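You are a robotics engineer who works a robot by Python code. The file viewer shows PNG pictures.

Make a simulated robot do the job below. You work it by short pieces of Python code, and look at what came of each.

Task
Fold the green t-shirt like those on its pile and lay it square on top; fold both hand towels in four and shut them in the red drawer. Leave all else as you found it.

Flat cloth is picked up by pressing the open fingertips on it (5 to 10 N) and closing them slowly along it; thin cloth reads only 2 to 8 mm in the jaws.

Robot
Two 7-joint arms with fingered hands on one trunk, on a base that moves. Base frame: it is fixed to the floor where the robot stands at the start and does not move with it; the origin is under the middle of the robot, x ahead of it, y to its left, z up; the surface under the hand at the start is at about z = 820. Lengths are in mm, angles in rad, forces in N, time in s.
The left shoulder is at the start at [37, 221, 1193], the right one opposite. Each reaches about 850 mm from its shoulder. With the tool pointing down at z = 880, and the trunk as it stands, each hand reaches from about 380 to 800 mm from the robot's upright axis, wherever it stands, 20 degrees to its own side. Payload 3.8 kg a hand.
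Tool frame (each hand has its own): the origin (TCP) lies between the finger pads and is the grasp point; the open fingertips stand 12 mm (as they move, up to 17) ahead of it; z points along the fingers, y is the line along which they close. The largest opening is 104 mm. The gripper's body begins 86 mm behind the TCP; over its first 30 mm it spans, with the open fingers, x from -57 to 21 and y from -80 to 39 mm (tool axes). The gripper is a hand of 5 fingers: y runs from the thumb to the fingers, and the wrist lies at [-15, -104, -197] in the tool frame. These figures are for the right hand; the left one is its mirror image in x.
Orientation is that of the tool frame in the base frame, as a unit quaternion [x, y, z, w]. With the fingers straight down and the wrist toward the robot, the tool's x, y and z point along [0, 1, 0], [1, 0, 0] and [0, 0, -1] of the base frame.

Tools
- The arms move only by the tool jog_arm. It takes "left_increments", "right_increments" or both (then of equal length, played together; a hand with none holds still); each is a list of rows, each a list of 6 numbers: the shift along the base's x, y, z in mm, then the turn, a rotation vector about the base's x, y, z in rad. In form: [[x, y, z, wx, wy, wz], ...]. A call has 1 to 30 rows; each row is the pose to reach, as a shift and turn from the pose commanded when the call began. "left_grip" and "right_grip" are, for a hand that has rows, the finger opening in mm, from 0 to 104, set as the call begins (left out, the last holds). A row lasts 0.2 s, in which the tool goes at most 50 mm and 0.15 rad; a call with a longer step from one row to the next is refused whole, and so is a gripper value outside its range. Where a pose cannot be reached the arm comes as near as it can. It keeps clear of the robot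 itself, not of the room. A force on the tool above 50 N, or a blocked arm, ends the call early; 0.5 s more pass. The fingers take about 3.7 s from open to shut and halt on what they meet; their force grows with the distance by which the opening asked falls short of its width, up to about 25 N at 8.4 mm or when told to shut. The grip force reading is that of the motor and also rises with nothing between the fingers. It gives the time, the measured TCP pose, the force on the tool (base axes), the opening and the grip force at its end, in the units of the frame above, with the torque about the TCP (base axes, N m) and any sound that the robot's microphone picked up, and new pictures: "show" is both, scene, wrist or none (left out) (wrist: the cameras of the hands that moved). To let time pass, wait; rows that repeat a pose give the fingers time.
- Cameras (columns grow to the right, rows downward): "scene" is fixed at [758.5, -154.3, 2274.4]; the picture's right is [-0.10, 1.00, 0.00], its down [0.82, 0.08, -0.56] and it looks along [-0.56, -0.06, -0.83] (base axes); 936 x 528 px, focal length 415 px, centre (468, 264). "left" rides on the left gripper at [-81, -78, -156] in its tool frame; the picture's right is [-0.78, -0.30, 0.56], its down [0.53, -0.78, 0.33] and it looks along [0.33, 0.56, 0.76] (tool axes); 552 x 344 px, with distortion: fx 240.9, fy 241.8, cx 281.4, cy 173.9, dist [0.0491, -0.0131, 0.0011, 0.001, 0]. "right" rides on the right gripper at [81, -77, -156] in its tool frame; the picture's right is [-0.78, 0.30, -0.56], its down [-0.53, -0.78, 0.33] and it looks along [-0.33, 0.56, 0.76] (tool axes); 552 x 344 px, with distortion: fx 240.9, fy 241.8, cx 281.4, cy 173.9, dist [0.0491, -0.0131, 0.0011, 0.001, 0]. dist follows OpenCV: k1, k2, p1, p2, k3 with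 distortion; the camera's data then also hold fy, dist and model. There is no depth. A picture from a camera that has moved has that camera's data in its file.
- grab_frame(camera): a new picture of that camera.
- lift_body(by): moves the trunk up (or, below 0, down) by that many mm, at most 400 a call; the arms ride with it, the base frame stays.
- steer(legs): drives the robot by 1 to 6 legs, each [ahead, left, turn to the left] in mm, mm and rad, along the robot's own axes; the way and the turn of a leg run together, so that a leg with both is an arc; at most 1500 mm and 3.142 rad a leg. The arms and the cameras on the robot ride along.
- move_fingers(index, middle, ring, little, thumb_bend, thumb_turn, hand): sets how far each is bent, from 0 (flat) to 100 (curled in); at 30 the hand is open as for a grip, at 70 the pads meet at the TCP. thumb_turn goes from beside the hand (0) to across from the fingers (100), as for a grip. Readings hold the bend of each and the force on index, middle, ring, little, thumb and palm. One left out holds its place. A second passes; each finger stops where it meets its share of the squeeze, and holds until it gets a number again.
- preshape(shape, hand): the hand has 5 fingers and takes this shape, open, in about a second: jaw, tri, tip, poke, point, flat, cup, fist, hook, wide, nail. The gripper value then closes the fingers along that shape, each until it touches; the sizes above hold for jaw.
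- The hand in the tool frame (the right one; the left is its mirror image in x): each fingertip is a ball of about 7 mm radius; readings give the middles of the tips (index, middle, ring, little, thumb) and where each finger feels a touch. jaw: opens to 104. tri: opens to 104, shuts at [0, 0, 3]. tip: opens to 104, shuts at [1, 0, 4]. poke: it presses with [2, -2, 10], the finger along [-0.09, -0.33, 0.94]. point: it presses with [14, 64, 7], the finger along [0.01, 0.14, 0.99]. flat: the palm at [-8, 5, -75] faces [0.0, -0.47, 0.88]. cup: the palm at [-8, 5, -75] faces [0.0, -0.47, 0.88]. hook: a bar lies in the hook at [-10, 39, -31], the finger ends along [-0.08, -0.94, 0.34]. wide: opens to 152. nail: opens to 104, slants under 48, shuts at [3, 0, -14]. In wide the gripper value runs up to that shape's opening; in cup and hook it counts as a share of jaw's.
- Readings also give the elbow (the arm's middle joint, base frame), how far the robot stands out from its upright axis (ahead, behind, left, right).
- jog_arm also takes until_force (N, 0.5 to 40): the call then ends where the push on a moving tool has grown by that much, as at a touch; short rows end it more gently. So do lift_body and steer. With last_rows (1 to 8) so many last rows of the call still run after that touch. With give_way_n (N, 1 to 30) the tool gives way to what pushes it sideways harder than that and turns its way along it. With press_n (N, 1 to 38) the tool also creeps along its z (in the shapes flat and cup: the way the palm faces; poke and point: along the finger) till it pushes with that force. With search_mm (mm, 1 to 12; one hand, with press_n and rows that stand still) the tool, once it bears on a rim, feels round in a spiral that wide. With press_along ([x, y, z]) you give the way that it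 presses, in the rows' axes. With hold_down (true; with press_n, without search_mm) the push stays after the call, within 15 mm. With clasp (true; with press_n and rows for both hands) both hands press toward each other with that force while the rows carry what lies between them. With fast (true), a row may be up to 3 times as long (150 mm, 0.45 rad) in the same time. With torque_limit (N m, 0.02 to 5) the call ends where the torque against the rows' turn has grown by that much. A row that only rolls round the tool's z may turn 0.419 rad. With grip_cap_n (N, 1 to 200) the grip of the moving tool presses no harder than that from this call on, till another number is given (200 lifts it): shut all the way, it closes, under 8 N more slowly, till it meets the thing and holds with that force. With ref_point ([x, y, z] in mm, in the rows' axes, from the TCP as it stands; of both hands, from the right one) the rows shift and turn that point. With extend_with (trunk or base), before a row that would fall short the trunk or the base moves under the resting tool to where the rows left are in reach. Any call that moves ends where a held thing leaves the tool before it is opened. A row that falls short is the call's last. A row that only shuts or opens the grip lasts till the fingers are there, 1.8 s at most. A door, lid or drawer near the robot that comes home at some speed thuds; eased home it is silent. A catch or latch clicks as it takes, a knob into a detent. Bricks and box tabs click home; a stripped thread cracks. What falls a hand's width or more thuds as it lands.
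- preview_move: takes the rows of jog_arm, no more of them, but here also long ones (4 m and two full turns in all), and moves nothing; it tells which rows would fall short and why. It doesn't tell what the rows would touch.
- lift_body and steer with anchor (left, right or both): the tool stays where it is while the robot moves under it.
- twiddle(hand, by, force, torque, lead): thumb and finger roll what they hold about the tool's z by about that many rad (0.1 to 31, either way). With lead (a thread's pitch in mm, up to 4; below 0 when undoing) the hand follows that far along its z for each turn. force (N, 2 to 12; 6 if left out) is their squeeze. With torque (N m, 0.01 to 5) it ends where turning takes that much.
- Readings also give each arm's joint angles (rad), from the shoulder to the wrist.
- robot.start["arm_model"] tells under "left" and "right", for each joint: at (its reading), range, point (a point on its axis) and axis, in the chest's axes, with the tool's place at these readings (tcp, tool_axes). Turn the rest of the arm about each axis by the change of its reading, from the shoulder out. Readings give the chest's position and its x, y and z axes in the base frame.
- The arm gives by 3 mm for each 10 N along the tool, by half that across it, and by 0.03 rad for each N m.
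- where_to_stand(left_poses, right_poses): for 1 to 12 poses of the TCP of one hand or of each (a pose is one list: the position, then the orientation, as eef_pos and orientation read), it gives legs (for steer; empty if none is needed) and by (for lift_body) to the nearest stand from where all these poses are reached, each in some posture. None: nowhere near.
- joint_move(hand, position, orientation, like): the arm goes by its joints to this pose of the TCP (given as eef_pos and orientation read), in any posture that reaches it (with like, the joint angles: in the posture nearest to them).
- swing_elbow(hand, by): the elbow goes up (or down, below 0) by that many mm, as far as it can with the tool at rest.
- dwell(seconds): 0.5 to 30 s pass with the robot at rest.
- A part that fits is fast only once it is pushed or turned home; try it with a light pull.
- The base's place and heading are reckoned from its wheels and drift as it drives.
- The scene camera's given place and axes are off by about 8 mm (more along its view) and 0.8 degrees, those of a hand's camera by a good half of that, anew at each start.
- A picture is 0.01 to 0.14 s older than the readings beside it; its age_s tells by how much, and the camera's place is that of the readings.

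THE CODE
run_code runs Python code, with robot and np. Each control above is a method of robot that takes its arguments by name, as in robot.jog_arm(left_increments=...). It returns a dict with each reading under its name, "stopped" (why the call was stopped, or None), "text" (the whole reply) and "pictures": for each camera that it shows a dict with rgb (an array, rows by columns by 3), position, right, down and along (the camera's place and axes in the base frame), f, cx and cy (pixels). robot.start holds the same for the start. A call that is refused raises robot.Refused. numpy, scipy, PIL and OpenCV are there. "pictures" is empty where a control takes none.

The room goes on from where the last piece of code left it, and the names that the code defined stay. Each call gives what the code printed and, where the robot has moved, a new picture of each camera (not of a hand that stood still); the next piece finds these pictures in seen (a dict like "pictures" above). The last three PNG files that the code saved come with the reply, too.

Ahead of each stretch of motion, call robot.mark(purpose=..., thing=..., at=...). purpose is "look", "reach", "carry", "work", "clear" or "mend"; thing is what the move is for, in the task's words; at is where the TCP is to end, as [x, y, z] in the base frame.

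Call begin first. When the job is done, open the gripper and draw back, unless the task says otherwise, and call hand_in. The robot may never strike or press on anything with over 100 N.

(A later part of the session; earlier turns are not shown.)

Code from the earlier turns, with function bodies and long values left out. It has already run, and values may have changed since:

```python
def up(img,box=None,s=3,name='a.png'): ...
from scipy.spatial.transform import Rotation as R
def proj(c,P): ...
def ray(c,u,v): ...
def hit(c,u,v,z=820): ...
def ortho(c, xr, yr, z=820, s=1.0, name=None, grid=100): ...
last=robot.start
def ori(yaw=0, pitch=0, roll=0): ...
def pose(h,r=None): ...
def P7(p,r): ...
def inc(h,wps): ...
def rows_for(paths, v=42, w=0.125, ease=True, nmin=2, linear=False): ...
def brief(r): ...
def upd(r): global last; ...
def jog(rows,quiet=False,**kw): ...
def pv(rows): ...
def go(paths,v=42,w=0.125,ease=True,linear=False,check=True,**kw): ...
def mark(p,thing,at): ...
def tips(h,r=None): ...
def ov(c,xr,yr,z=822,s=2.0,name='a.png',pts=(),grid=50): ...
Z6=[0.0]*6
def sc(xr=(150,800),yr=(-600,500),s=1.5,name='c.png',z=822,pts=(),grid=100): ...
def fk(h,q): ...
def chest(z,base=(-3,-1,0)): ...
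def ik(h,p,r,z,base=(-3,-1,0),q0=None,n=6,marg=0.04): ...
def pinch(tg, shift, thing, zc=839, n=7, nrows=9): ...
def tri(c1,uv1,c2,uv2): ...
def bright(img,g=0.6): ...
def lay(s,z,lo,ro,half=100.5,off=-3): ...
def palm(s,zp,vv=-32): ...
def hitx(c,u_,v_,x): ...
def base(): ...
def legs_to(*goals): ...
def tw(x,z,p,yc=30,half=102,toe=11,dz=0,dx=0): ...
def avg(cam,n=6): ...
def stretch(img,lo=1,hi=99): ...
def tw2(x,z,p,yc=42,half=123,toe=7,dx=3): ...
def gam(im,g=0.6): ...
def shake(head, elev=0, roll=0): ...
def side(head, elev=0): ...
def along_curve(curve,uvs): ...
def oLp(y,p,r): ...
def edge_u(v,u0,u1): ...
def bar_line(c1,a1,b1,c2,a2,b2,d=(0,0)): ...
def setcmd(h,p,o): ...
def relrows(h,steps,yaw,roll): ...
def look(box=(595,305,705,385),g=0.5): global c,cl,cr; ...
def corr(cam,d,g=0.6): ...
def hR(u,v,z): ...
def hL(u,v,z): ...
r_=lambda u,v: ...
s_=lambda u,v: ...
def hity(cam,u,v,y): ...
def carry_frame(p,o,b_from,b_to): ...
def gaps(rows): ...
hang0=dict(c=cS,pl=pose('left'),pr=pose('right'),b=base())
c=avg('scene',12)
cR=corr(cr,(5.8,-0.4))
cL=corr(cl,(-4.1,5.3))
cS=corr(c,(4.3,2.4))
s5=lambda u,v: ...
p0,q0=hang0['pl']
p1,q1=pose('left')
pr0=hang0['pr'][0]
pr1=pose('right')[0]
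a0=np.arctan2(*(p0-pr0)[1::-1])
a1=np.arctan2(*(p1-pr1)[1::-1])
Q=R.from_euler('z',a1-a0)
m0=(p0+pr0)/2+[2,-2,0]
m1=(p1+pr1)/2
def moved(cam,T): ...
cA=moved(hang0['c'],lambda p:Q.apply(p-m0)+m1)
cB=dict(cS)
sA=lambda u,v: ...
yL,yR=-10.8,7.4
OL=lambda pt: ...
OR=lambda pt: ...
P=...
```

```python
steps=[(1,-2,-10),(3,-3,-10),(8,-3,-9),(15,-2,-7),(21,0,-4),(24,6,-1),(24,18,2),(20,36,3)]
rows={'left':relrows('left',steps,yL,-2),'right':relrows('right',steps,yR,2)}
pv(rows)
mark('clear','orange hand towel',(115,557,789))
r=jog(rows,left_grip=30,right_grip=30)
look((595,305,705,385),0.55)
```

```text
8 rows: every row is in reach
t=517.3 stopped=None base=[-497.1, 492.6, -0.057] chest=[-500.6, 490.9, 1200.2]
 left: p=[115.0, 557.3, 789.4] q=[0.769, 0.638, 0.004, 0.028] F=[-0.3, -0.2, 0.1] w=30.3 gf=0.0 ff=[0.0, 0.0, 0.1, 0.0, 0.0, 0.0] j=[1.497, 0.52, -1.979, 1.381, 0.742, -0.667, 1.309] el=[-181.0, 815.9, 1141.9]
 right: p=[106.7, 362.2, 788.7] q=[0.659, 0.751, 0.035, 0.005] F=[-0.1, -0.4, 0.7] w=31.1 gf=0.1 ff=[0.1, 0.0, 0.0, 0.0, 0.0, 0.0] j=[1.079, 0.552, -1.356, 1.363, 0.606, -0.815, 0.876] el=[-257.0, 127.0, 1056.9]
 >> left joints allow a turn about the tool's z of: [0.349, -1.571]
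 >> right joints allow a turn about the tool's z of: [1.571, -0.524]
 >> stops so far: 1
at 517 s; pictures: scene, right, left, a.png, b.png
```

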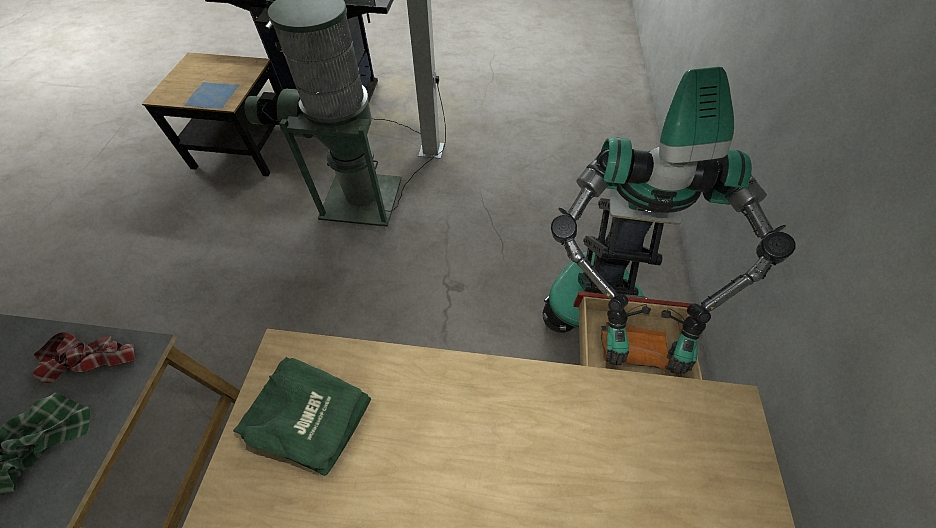

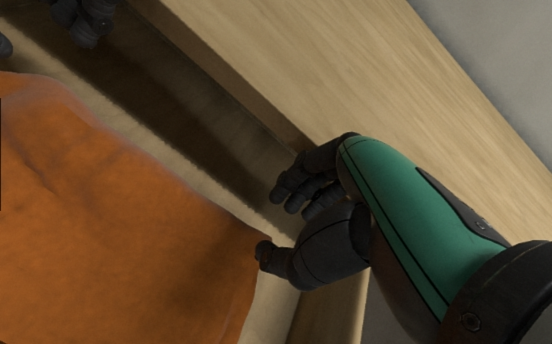

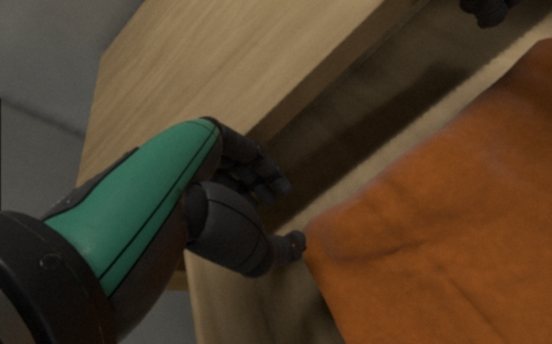

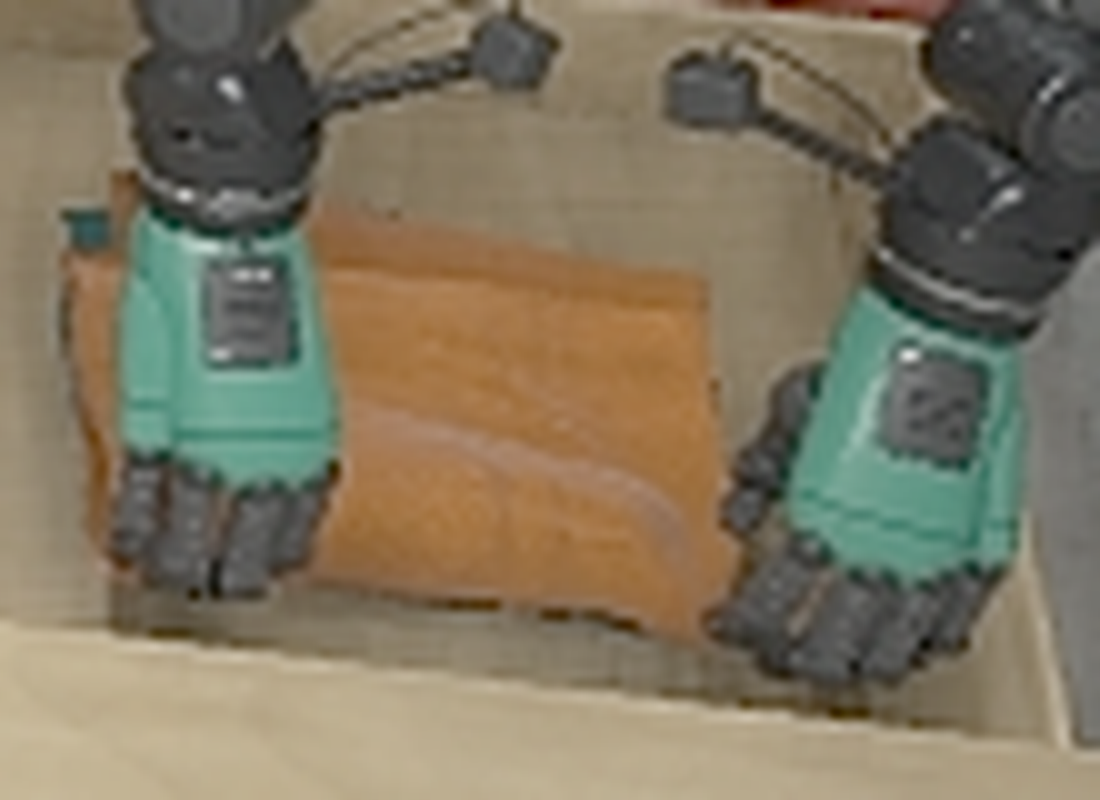

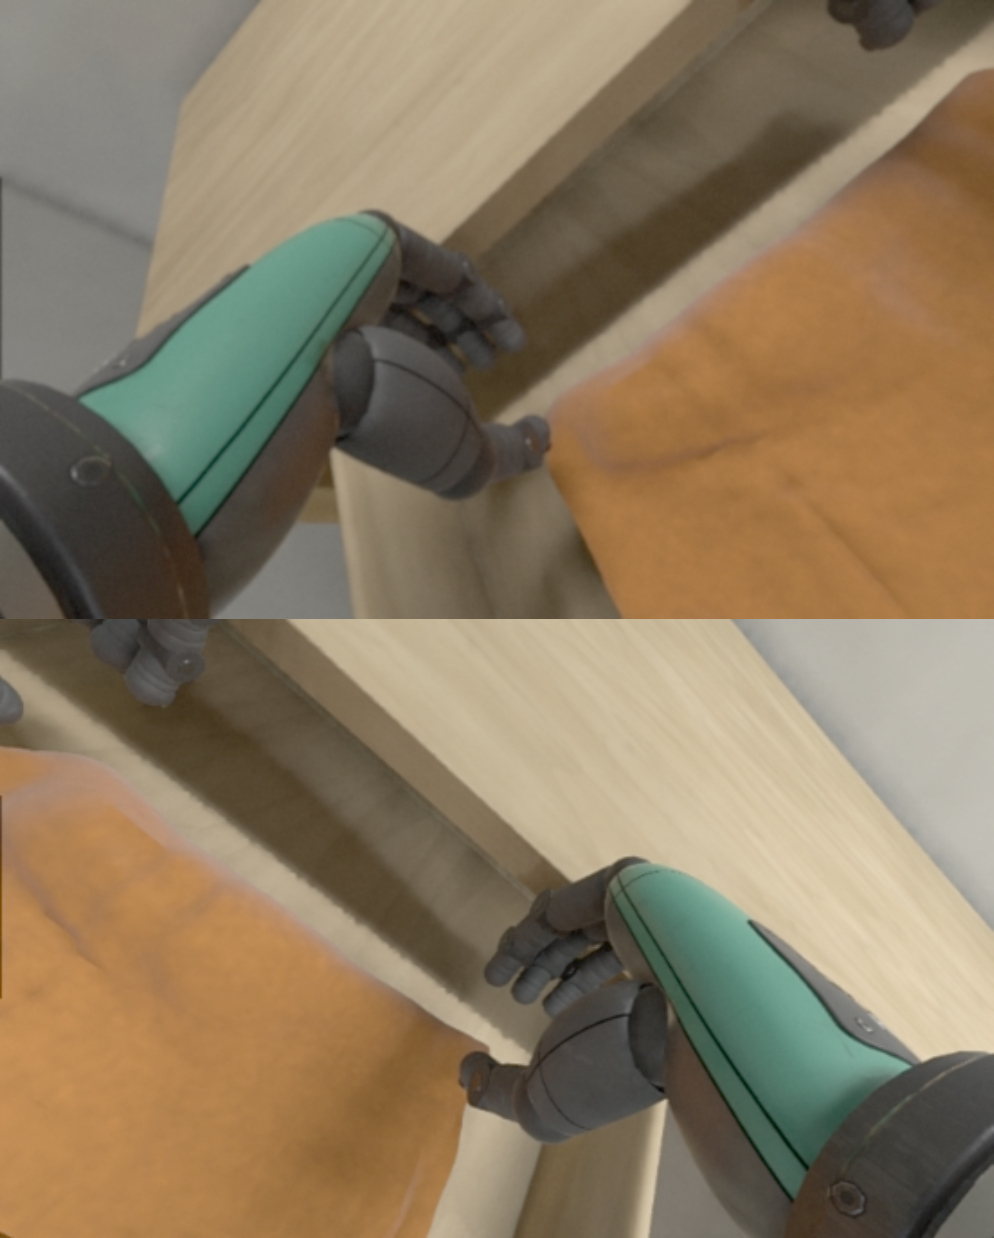

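```python
qR=last['right_joint angles']; qL=last['left_joint angles']
for b in [(-600,520,-0.03),(-620,560,-0.03),(-640,600,-0.03)]:
    print(b)
    for x in (-215,-195,-100,50,135):
        print('  ',x,ik('right',(x,462,716),ori(-2,33),1200,b,q0=qR,n=2))
```

```text
(-600, 520, -0.03)
   -215 (np.float64(0.0), array([ 0.29,  0.57, -1.35,  1.8 , -0.97, -1.22,  1.75]), array([-515.,  164.,  941.]))
   -195 (np.float64(0.0), array([ 0.33,  0.55, -1.35,  1.76, -0.93, -1.2 ,  1.74]), array([-503.,  167.,  942.]))
   -100 (np.float64(0.0), array([ 0.48,  0.45, -1.27,  1.54, -0.81, -1.03,  1.72]), array([-458.,  194.,  945.]))
   50 (np.float64(0.0), array([ 0.77,  0.16, -1.22,  0.9 , -0.75, -0.71,  1.8 ]), array([-377.,  274.,  975.]))
   135 (np.float64(24.5), array([ 1.  , -0.16, -1.22,  0.19, -1.02, -0.4 ,  2.18]), array([-337.,  366., 1029.]))
(-620, 560, -0.03)
   -215 (np.float64(0.0), array([ 0.26,  0.66, -1.25,  1.82, -0.96, -1.12,  1.76]), array([-542.,  181.,  953.]))
   -195 (np.float64(0.0), array([ 0.31,  0.64, -1.26,  1.78, -0.92, -1.1 ,  1.76]), array([-529.,  184.,  953.]))
   -100 (np.float64(0.0), array([ 0.45,  0.51, -1.17,  1.54, -0.81, -0.92,  1.71]), array([-486.,  216.,  950.]))
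   50 (np.float64(0.0), array([ 0.83,  0.21, -1.28,  0.85, -0.72, -0.64,  1.88]), array([-386.,  298.,  987.]))
   135 (np.float64(32.2), array([ 1.01, -0.1 , -1.19,  0.19, -1.09, -0.34,  2.24]), array([-350.,  388., 1031.]))
(-640, 600, -0.03)
   -215 (np.float64(0.0), array([ 0.21,  0.73, -1.14,  1.82, -0.95, -1.  ,  1.78]), array([-572.,  203.,  964.]))
   -195 (np.float64(0.0), array([ 0.37,  0.74, -1.27,  1.78, -0.87, -1.04,  1.82]), array([-541.,  201.,  972.]))
   -100 (np.float64(0.0), array([ 0.5 ,  0.59, -1.18,  1.52, -0.77, -0.85,  1.76]), array([-499.,  235.,  964.]))
   50 (np.float64(0.0), array([ 0.89,  0.24, -1.34,  0.76, -0.73, -0.55,  1.98]), array([-396.,  330.,  999.]))
   135 (np.float64(42.9), array([ 1.04, -0.04, -1.22,  0.19, -1.12, -0.29,  2.31]), array([-365.,  410., 1034.]))
at 517 s; pictures: none, as the robot has not moved
```

```python
P={'left':[((85,575,850),OL(3)),((20,660,940),ori(-3,0,0))],
   'right':[((70,364,845),OR(4)),((-70,400,890),ori(0,14,0))]}
mark('clear','orange hand towel',(-70,400,890))
r=go(P,v=36,right_grip=32)
look((575,285,725,395),0.6)
cS=corr(c,(4.3,2.4),0.8)
ov(cS,(-140,190),(270,660),735,2.6,'c.png')
```

```text
t=519.3 stopped=None base=[-497.0, 492.6, -0.057] chest=[-500.5, 491.1, 1200.7]
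 left: p=[20.0, 659.9, 940.0] q=[0.725, 0.688, 0.0, 0.001] F=[-0.2, -0.2, 0.3] w=30.3 gf=0.1 ff=[0.0, 0.0, 0.1, 0.1, 0.0, 0.0] j=[1.855, 1.058, -1.97, 2.063, 0.916, -1.028, 1.244] el=[-269.0, 941.1, 1217.9]
 right: p=[-70.5, 400.8, 889.3] q=[0.703, 0.701, 0.088, 0.084] F=[0.0, 0.4, 0.5] w=32.6 gf=0.0 ff=[0.0, 0.0, 0.1, 0.0, 0.0, 0.0] j=[0.967, 0.806, -1.405, 2.285, 0.113, -1.438, 1.417] el=[-310.0, 68.1, 1058.2]
 >> left joints allow a turn about the tool's z of: [3.665, -2.094]
 >> right joints allow a turn about the tool's z of: [0.698, -4.538]
 >> stops so far: 1
at 519 s; pictures: scene, right, left, a.png, b.png, c.png
```

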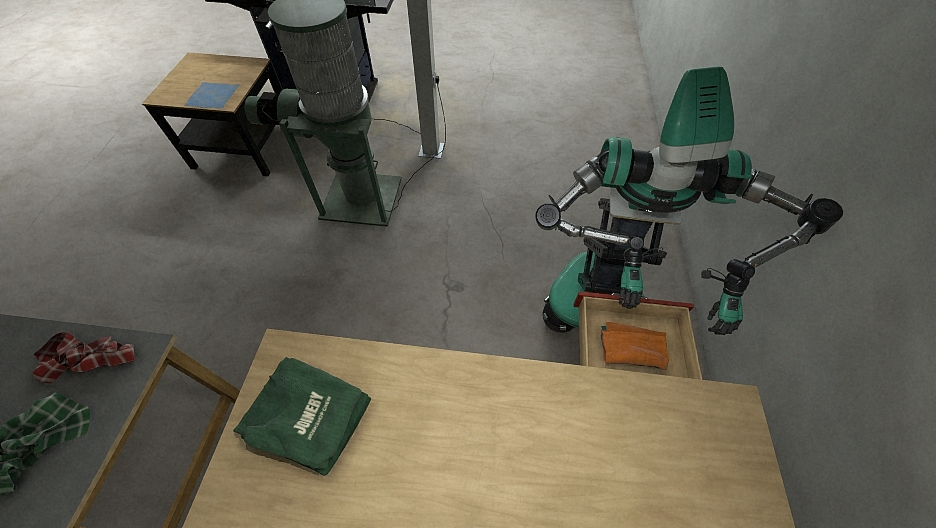

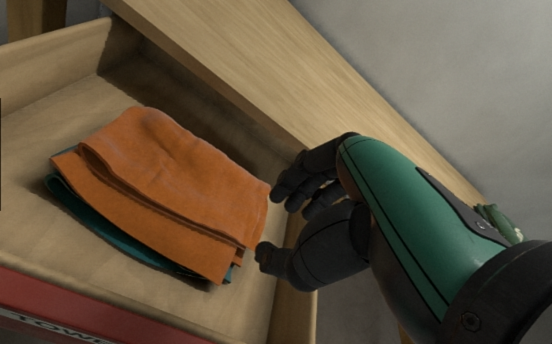

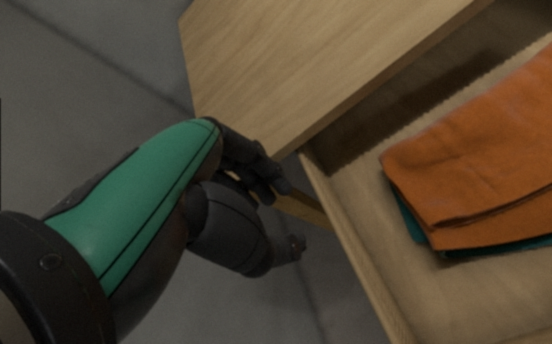

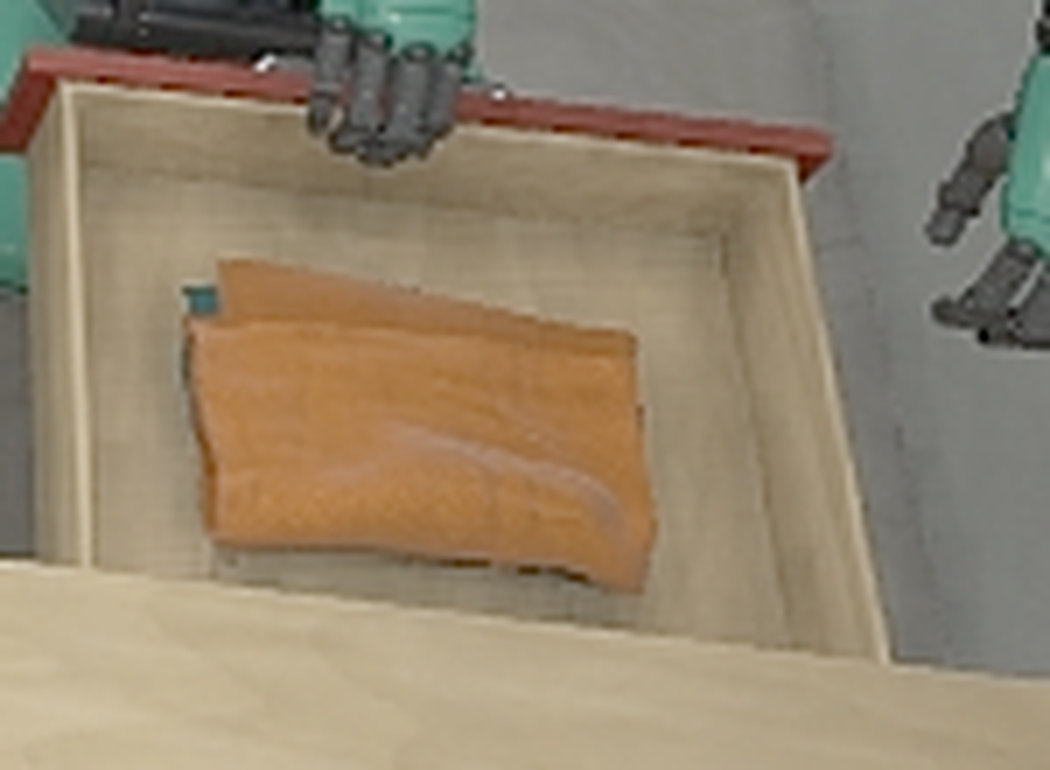

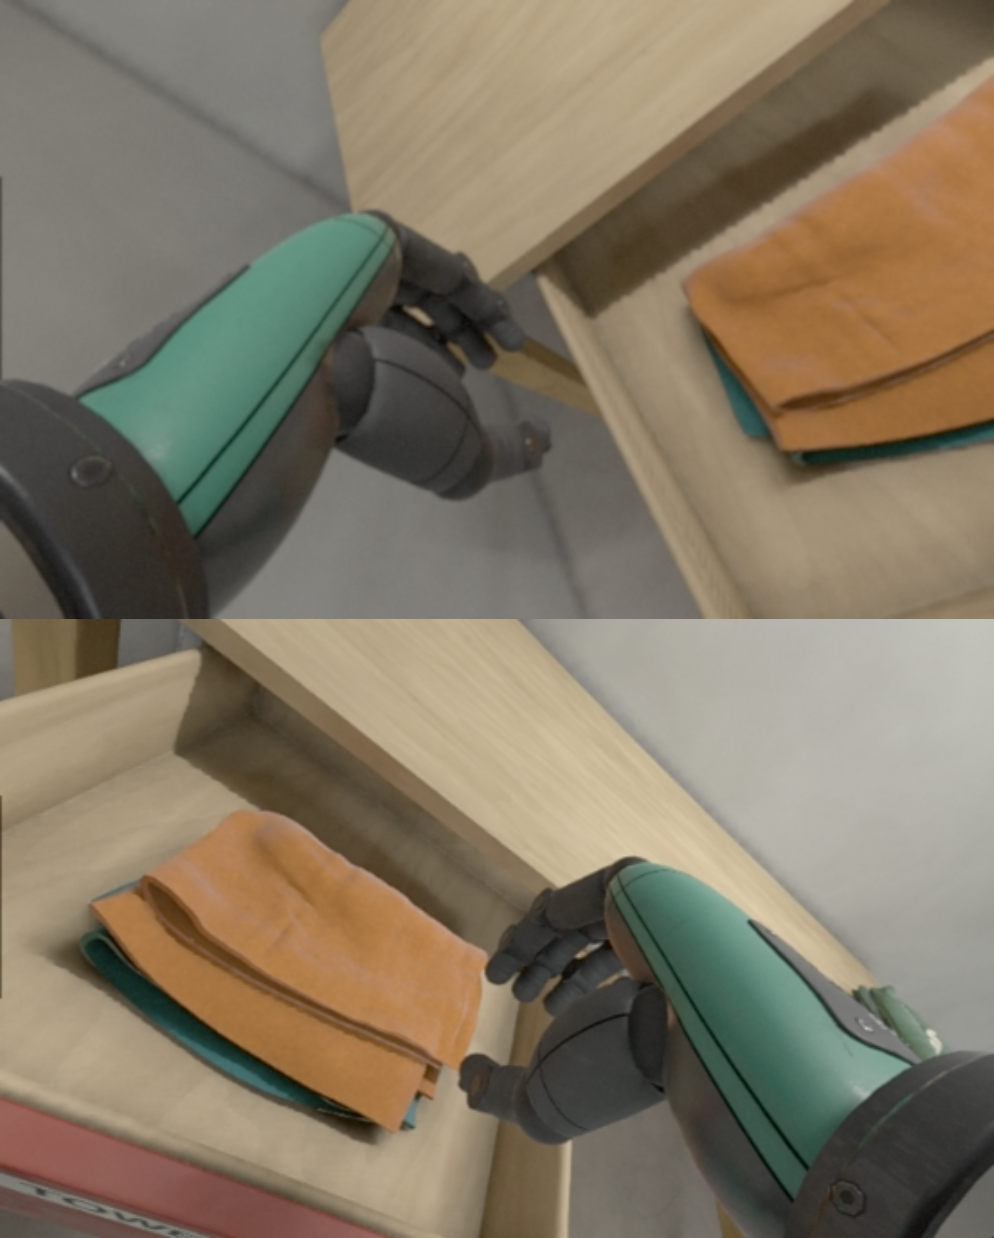

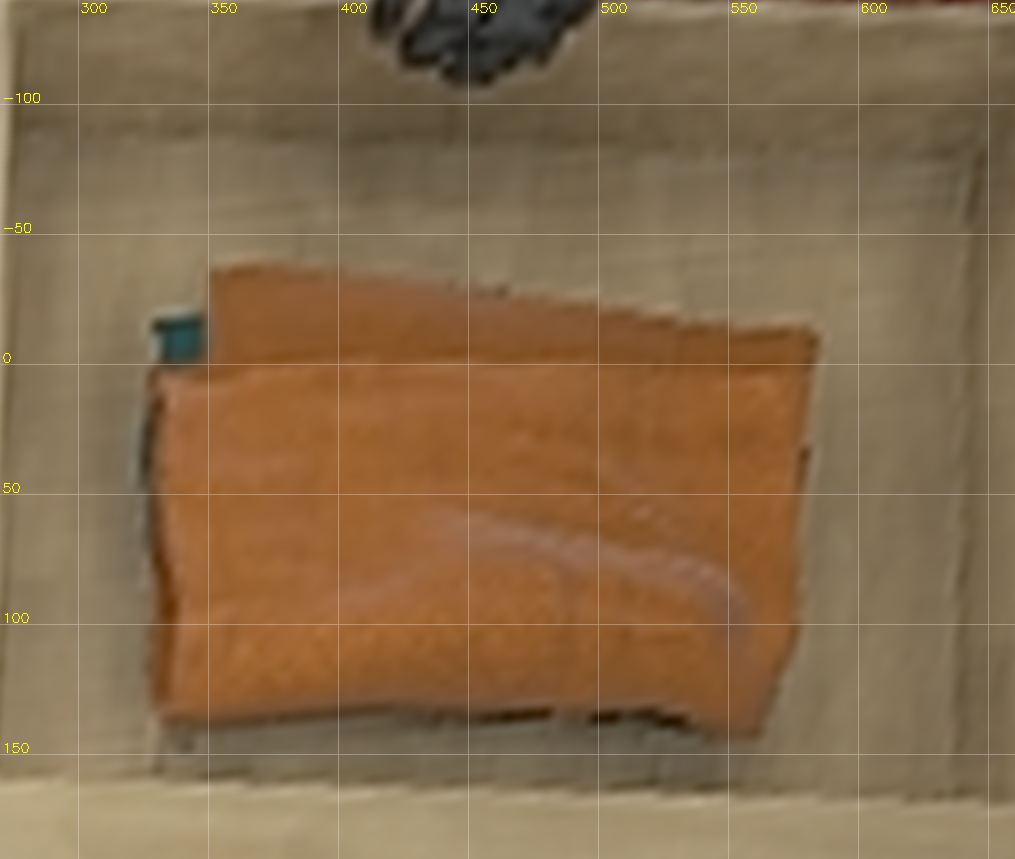

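```python
cl=avg('left',8); cr=avg('right',8)
cR=corr(cr,(5.8,-0.4)); cL=corr(cl,(-4.1,5.3))
up(gam(cr['rgb'],0.6),(30,90,290,300),4,'a.png')
up(gam(cl['rgb'],0.6),(360,100,552,280),5,'b.png')
cB=dict(corr(c,(4.3,2.4))); cB['position']=np.array(c['position'])-[15,-2,0]
s7=lambda u,v:(575+(u+0.5)/7-0.5,285+(v+0.5)/7-0.5)
R_=lambda u,v:(u/1.8,(v-619)/1.8); L_=lambda u,v:(u/1.8,v/1.8)
print('L3 corner',tri(cR,R_(398,1130),cB,s7(220,262)))
print('L1 corner',tri(cR,R_(455,1068),cB,s7(188,322)))
print('fold end top',tri(cR,R_(145,877),cL,L_(780,406)),'bottom',tri(cR,R_(90,903),cL,L_(780,449)),tri(cR,R_(90,903),cB,s7(636,333)))
print('fold corners',tri(cR,R_(240,812),cL,L_(686,282)),tri(cR,R_(487,958),cB,s7(215,535)))
print('teal corner',tri(cR,R_(413,1128),cB,s7(184,288)),'teal fold-end',tri(cR,R_(82,938),cL,L_(793,457)))
print('L4?',hit(cR,*R_(432,1098),725).round())
```

```text
L3 corner (array([-61., 358., 717.]), 0.3)
L1 corner (array([ -9., 332., 736.]), 5.8)
fold end top (array([ -2., 576., 754.]), 2.6) bottom (array([-20., 591., 731.]), 5.4) (array([-26., 583., 743.]), 3.0)
fold corners (array([122., 577., 723.]), 8.4) (array([117., 332., 738.]), 3.2)
teal corner (array([-49., 340., 702.]), 0.8) teal fold-end (array([-26., 589., 701.]), 3.5)
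L4? [-33. 343. 725.]
at 519 s; pictures: a.png, b.png
```

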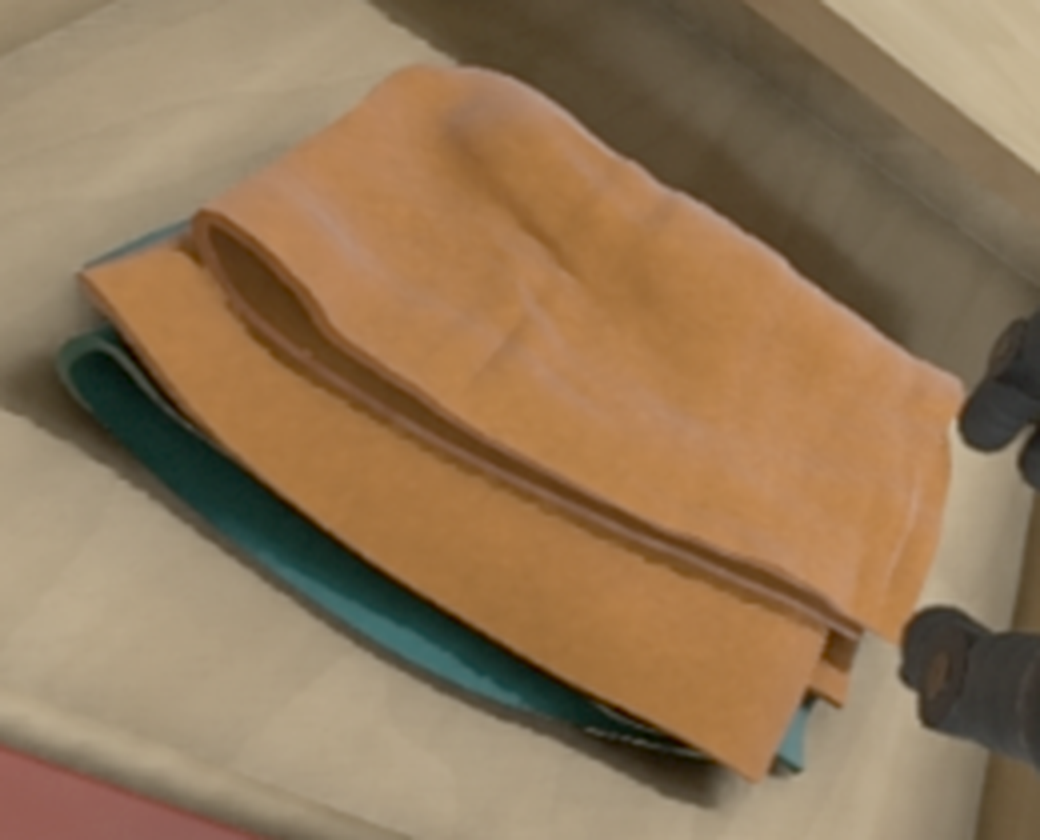

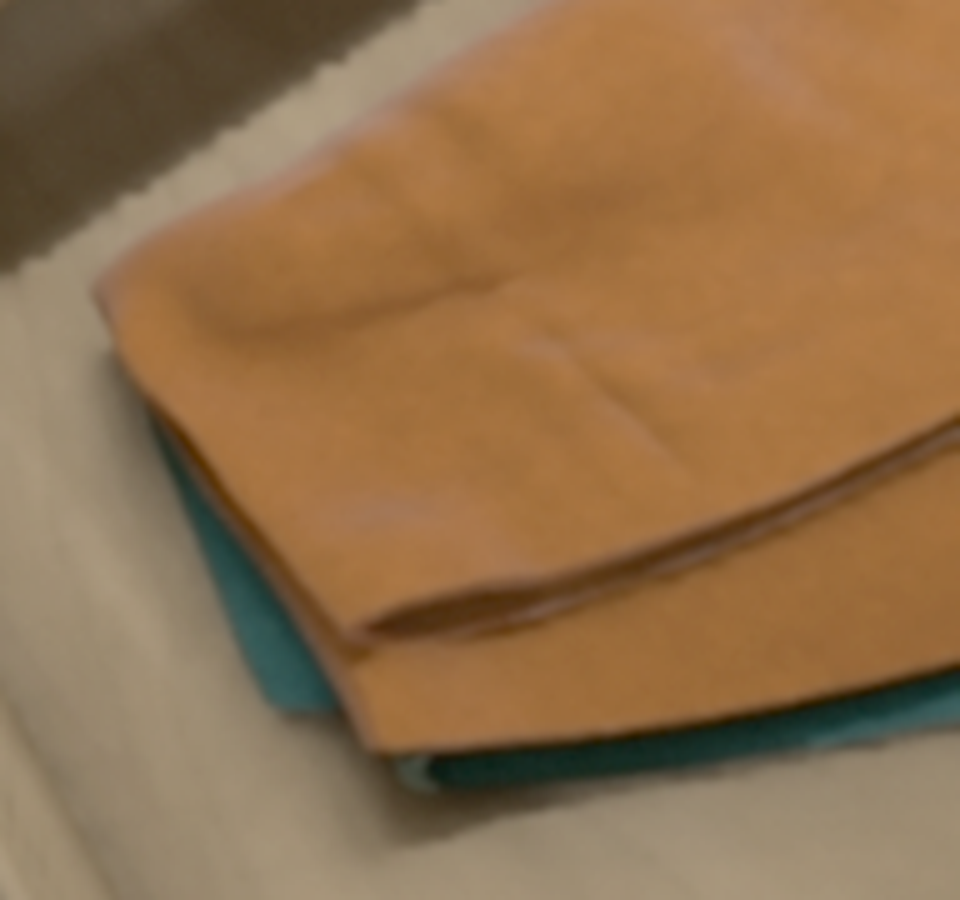

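```python
oD=ori(45,0.8,1)
mark('mend','orange hand towel',(25,379,772))
r=go({'right':[((-5,386,830),ori(28,5,0.5)),((25,379,772),oD)]},v=32,right_grip=38)
print(tips('right'))
look((575,285,725,395),0.6)
b1=ov(corr(cr,(5.8,-0.4),0.6),(-100,150),(290,560),736,3.6,'c.png',pts=tips('right')[[0,1,2,4]])
```

```text
t=521.5 stopped=None base=[-497.0, 492.6, -0.057] chest=[-500.7, 491.1, 1200.9]
 left: p=[20.0, 659.7, 939.6] q=[0.725, 0.688, 0.0, 0.001] F=[-0.1, -0.1, 0.1] w=30.3 gf=0.2 ff=[0.1, 0.0, 0.0, 0.1, 0.1, 0.0] j=[1.854, 1.056, -1.97, 2.061, 0.916, -1.028, 1.244] el=[-269.0, 941.1, 1217.9]
 right: p=[25.8, 378.8, 772.7] q=[0.381, 0.924, 0.008, -0.005] F=[-0.2, 0.1, 0.5] w=37.7 gf=0.1 ff=[0.1, 0.1, 0.0, 0.0, 0.1, 0.0] j=[1.204, 0.707, -1.607, 1.504, 1.227, -0.565, 0.028] el=[-267.0, 88.9, 1089.8]
 >> right joints allow a turn about the tool's z of: [2.793, 0.0]
 >> stops so far: 1
[[ 39.50639163 401.18147396 769.47285696]
 [ 51.70581907 388.790967   768.50367818]
 [ 63.35027437 378.27767125 772.97215368]
 [ 75.93239836 369.25381201 784.96674081]
 [  6.4068789  359.21332498 769.19585737]]
at 521 s; pictures: scene, right, a.png, b.png, c.png
```

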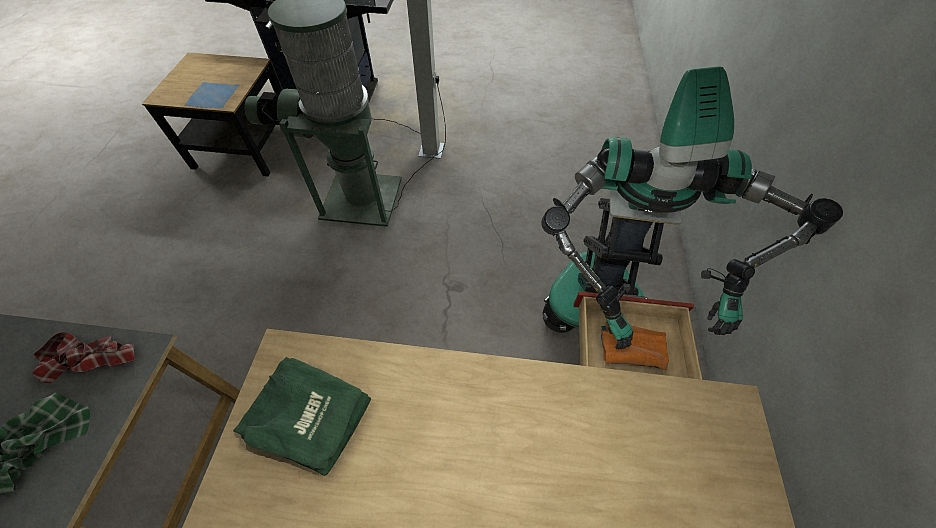

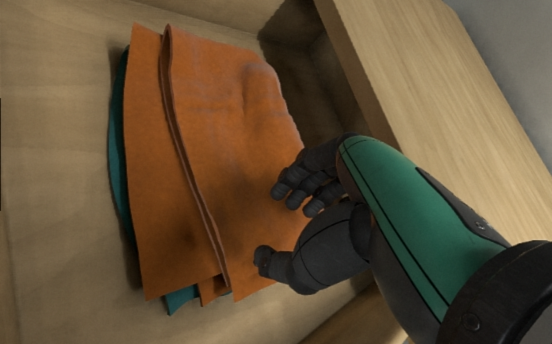

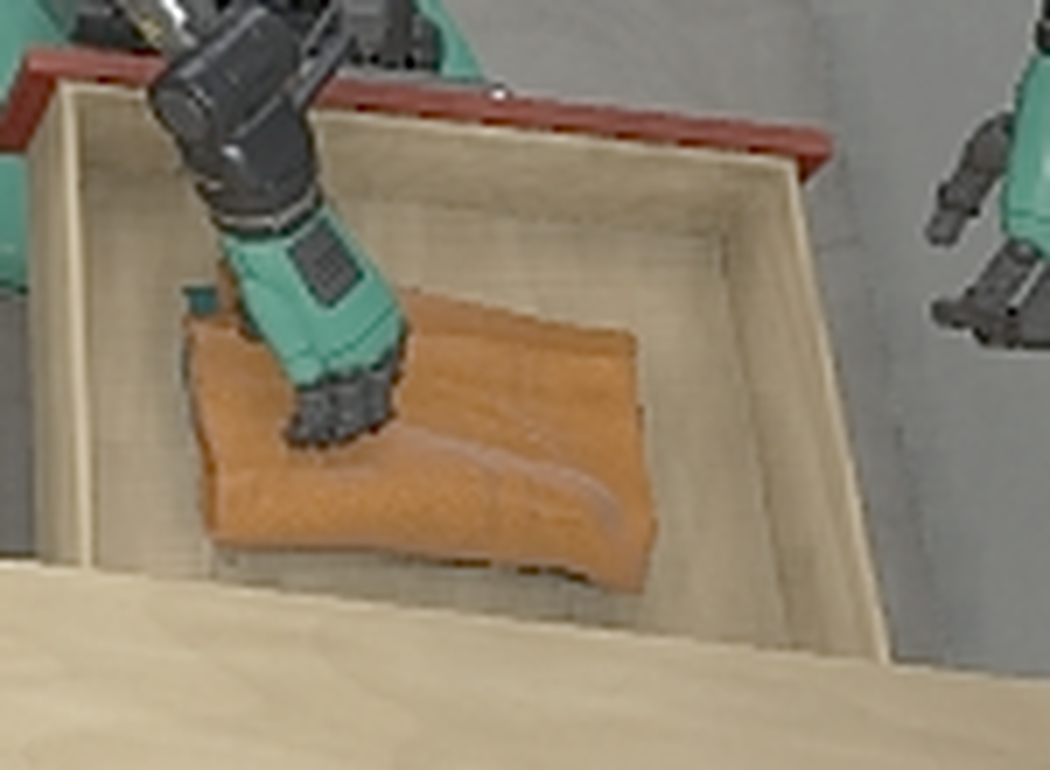

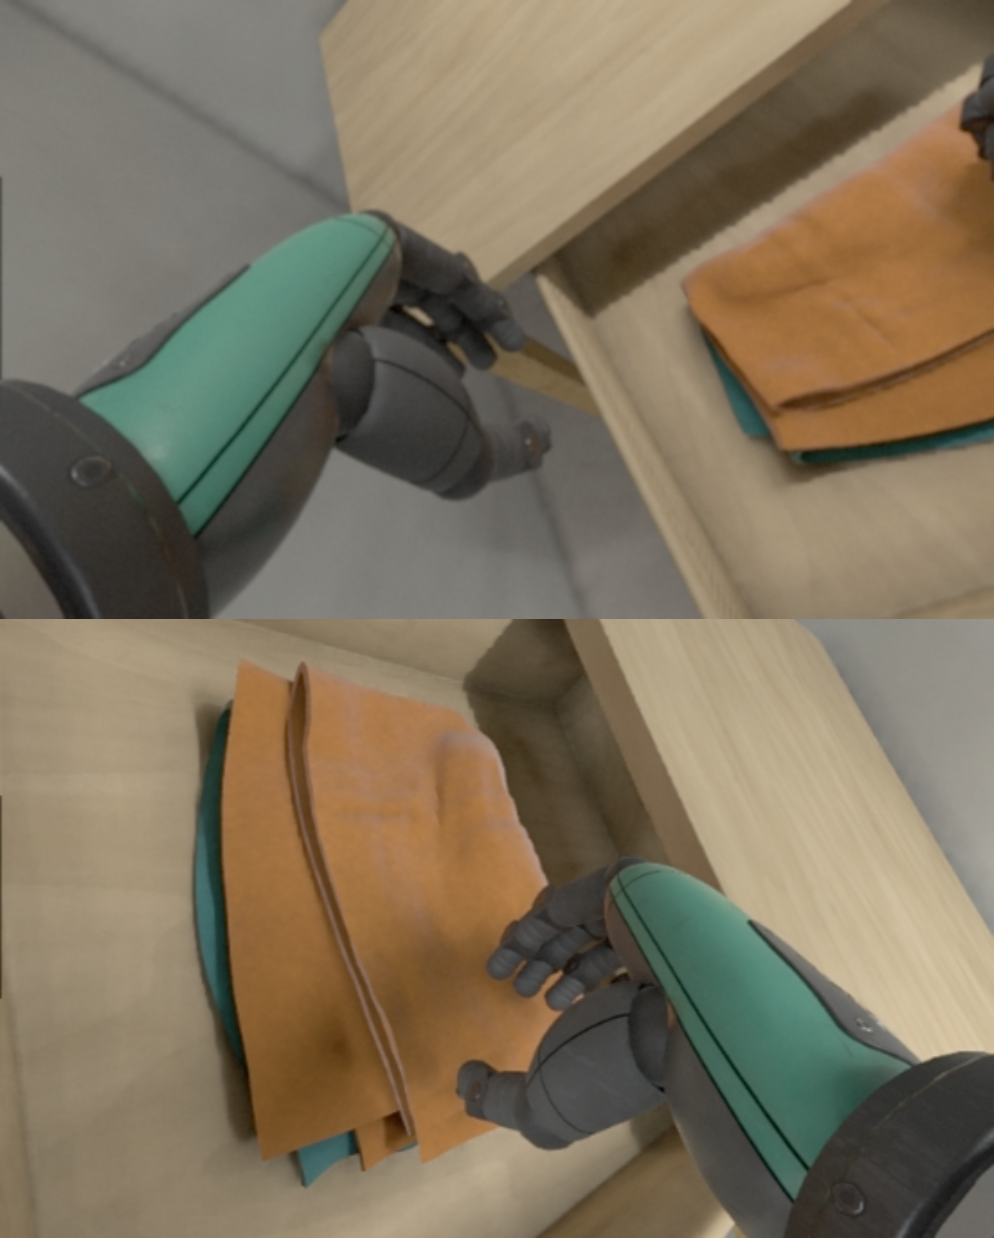

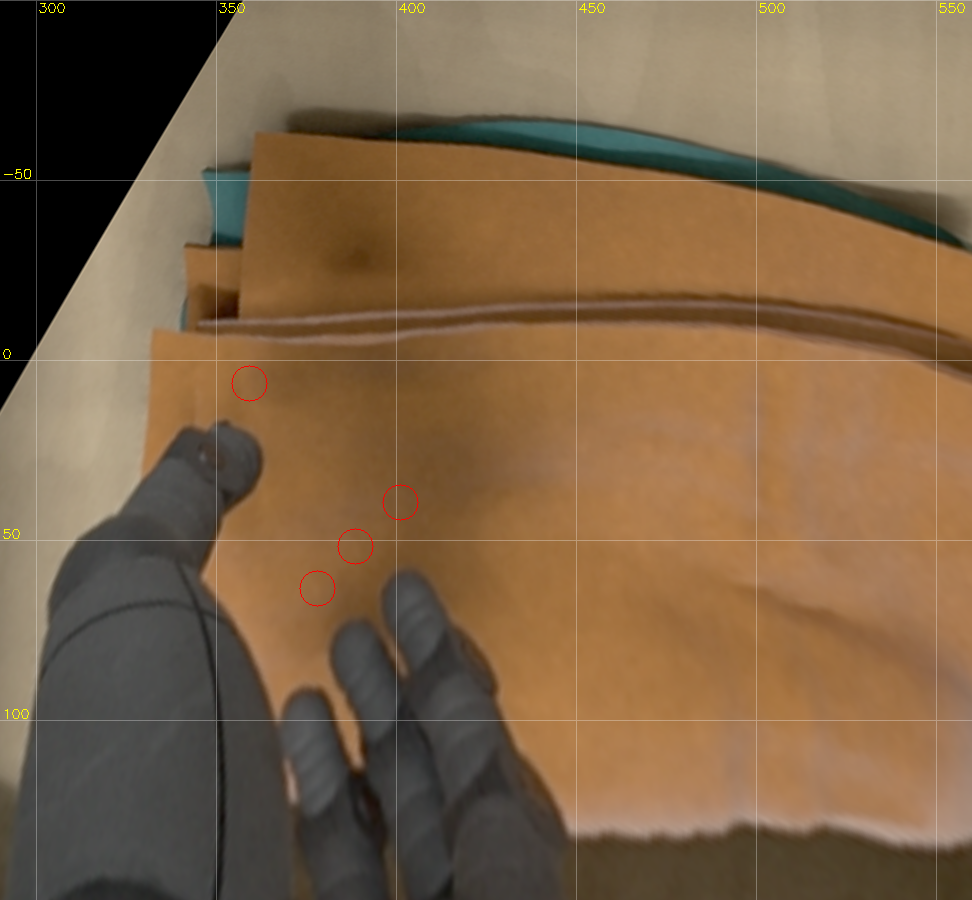

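```python
oE=ori(4,1.0,1)
mark('mend','orange hand towel',(-5,380,730))
go({'right':[((2,380,758),ori(12,1,1)),((-5,380,741),oE)]},v=14,w=0.12,right_grip=28,quiet=True)
print(tips('right')[[0,1,4]])
r=jog({'right':[Z6]*6},press_n=6,quiet=True); print(last['right_eef_pos'],last['right_ft_force'])
look((575,285,725,395),0.6)
```

```text
[[ 15.45585334 387.55959566 738.41075785]
 [ 17.24405604 369.84867697 737.90509945]
 [-26.82408232 378.57147098 738.89102339]]
[-4.4, 379.5, 735.7] [0.9, 0.1, 4.0]
at 525 s; pictures: scene, right, a.png, b.png
```

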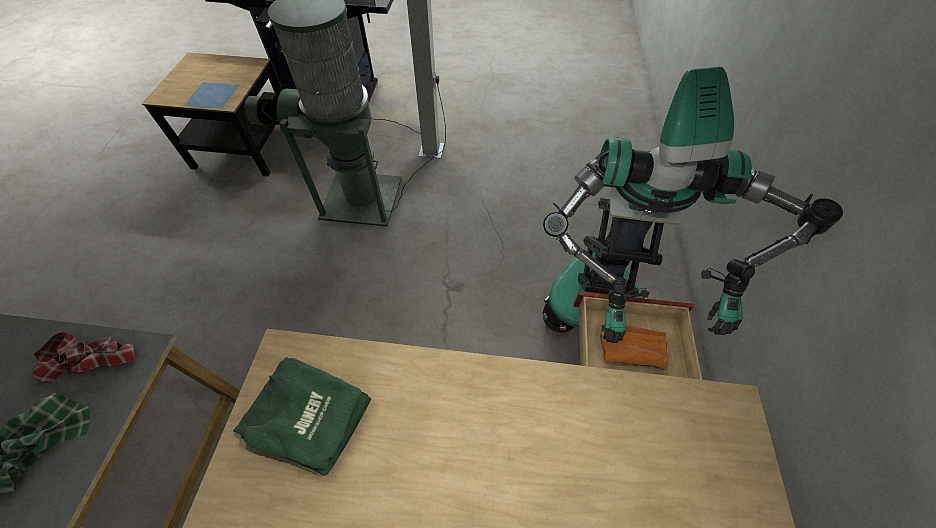

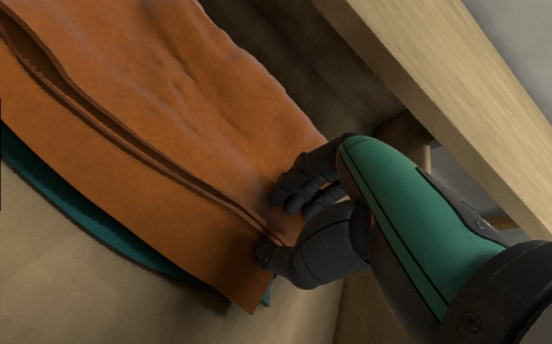

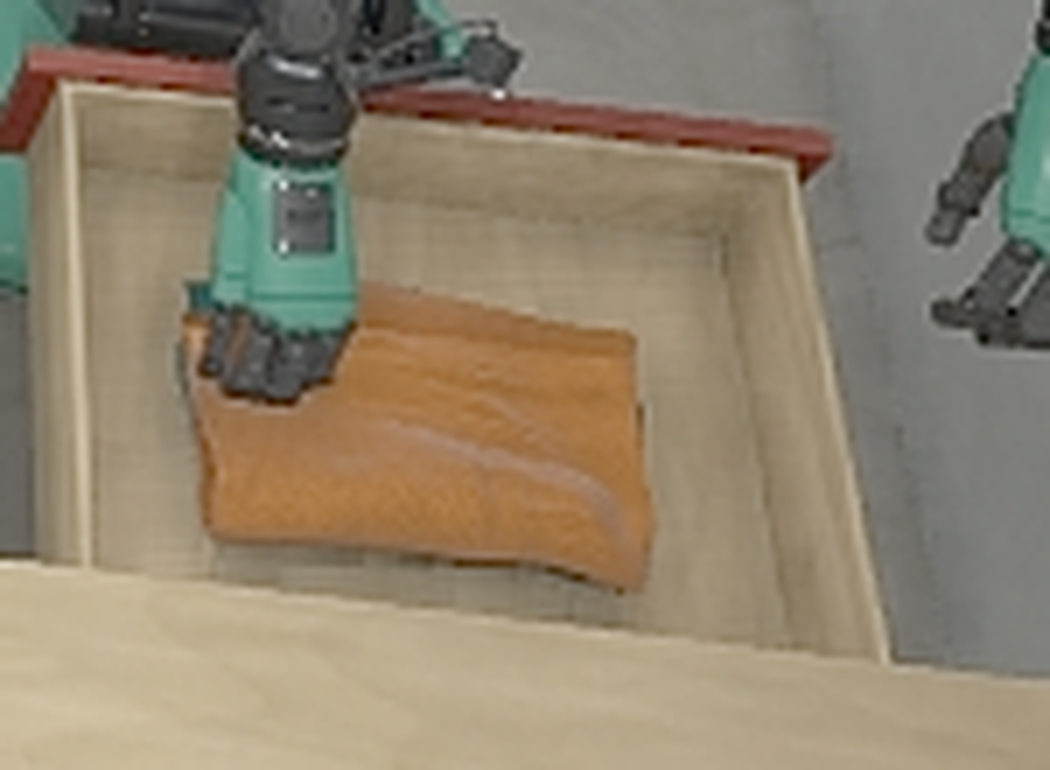

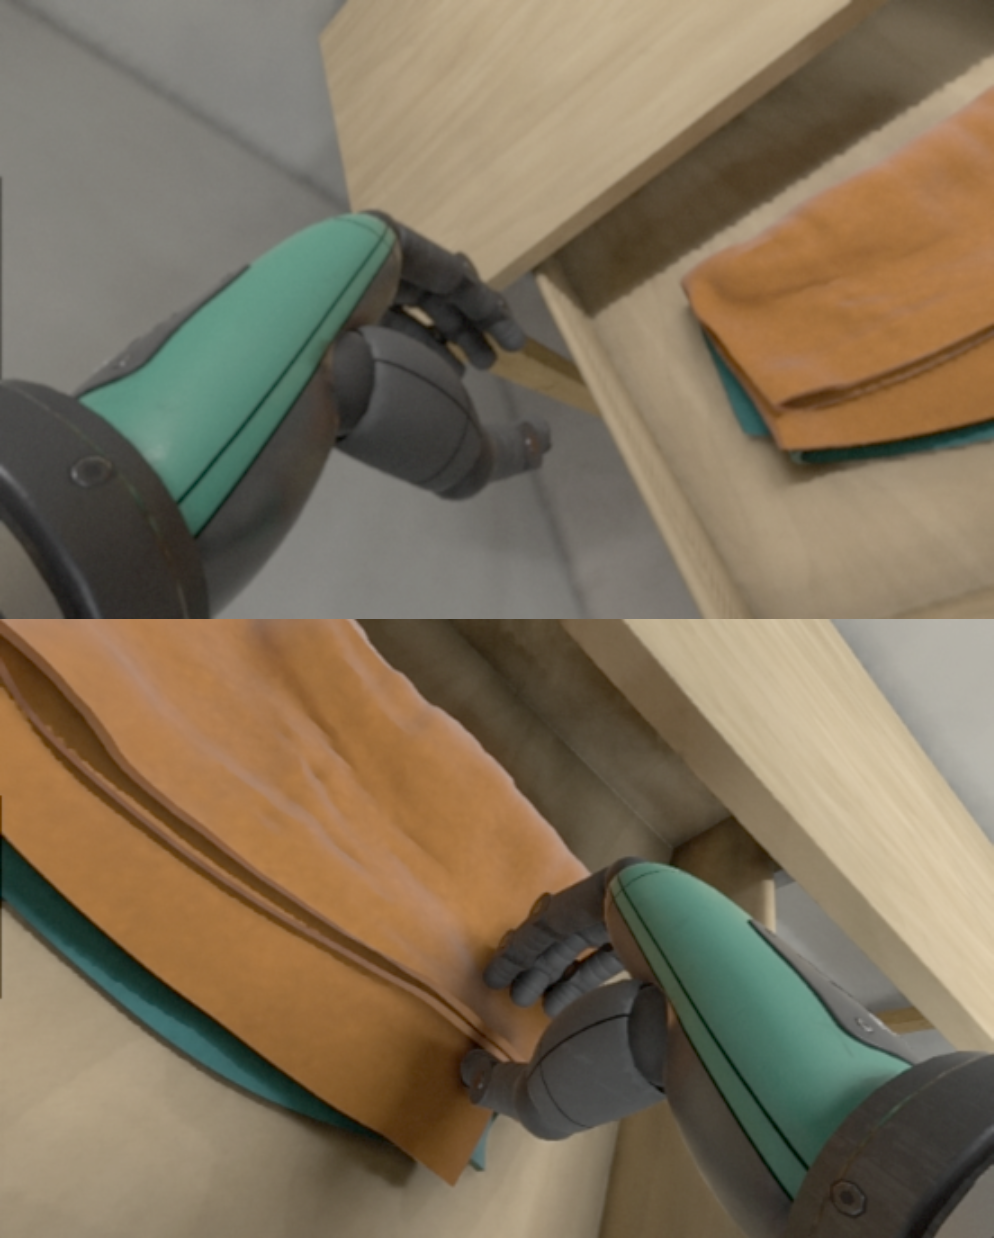

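```python
ax=R.from_euler('z',4,degrees=True).apply([0,-1,0])
rows=[[0,0,0,*map(float,ax*a)] for a in (0.08,0.19,0.29,0.30,0.30)]
r=jog({'right':rows},ref_point=[20,0,-3],press_n=6)
print(tips('right')[[0,1,4]])
cr=avg('right',4)
up(gam(cr['rgb'],0.5),(170,150,370,330),5,'a.png')
```

```text
t=526.4 stopped=None base=[-497.1, 492.6, -0.057] chest=[-501.3, 491.3, 1200.3]
 left: p=[19.6, 660.0, 939.8] q=[0.725, 0.688, 0.0, 0.001] F=[-0.2, -0.1, 0.1] w=30.3 gf=0.1 ff=[0.0, 0.0, 0.0, 0.0, 0.0, 0.1] j=[1.855, 1.056, -1.97, 2.061, 0.918, -1.03, 1.244] el=[-269.0, 941.1, 1217.9]
 right: p=[-6.4, 380.6, 730.7] q=[0.672, 0.723, 0.123, 0.099] F=[-1.9, -0.2, 4.9] w=28.5 gf=0.1 ff=[0.0, 0.0, 0.0, 0.0, 0.0, 0.0] j=[0.744, 0.702, -1.426, 1.74, -0.248, -0.904, 1.531] el=[-332.0, 94.0, 1007.1]
 >> right joints allow a turn about the tool's z of: [2.793, -5.76]
 >> stops so far: 1
[[ 14.21580967 388.23418628 733.75901808]
 [ 14.93568411 370.9589145  732.65142353]
 [-26.44274005 379.55730408 721.92837778]]
at 526 s; pictures: scene, right, a.png
```

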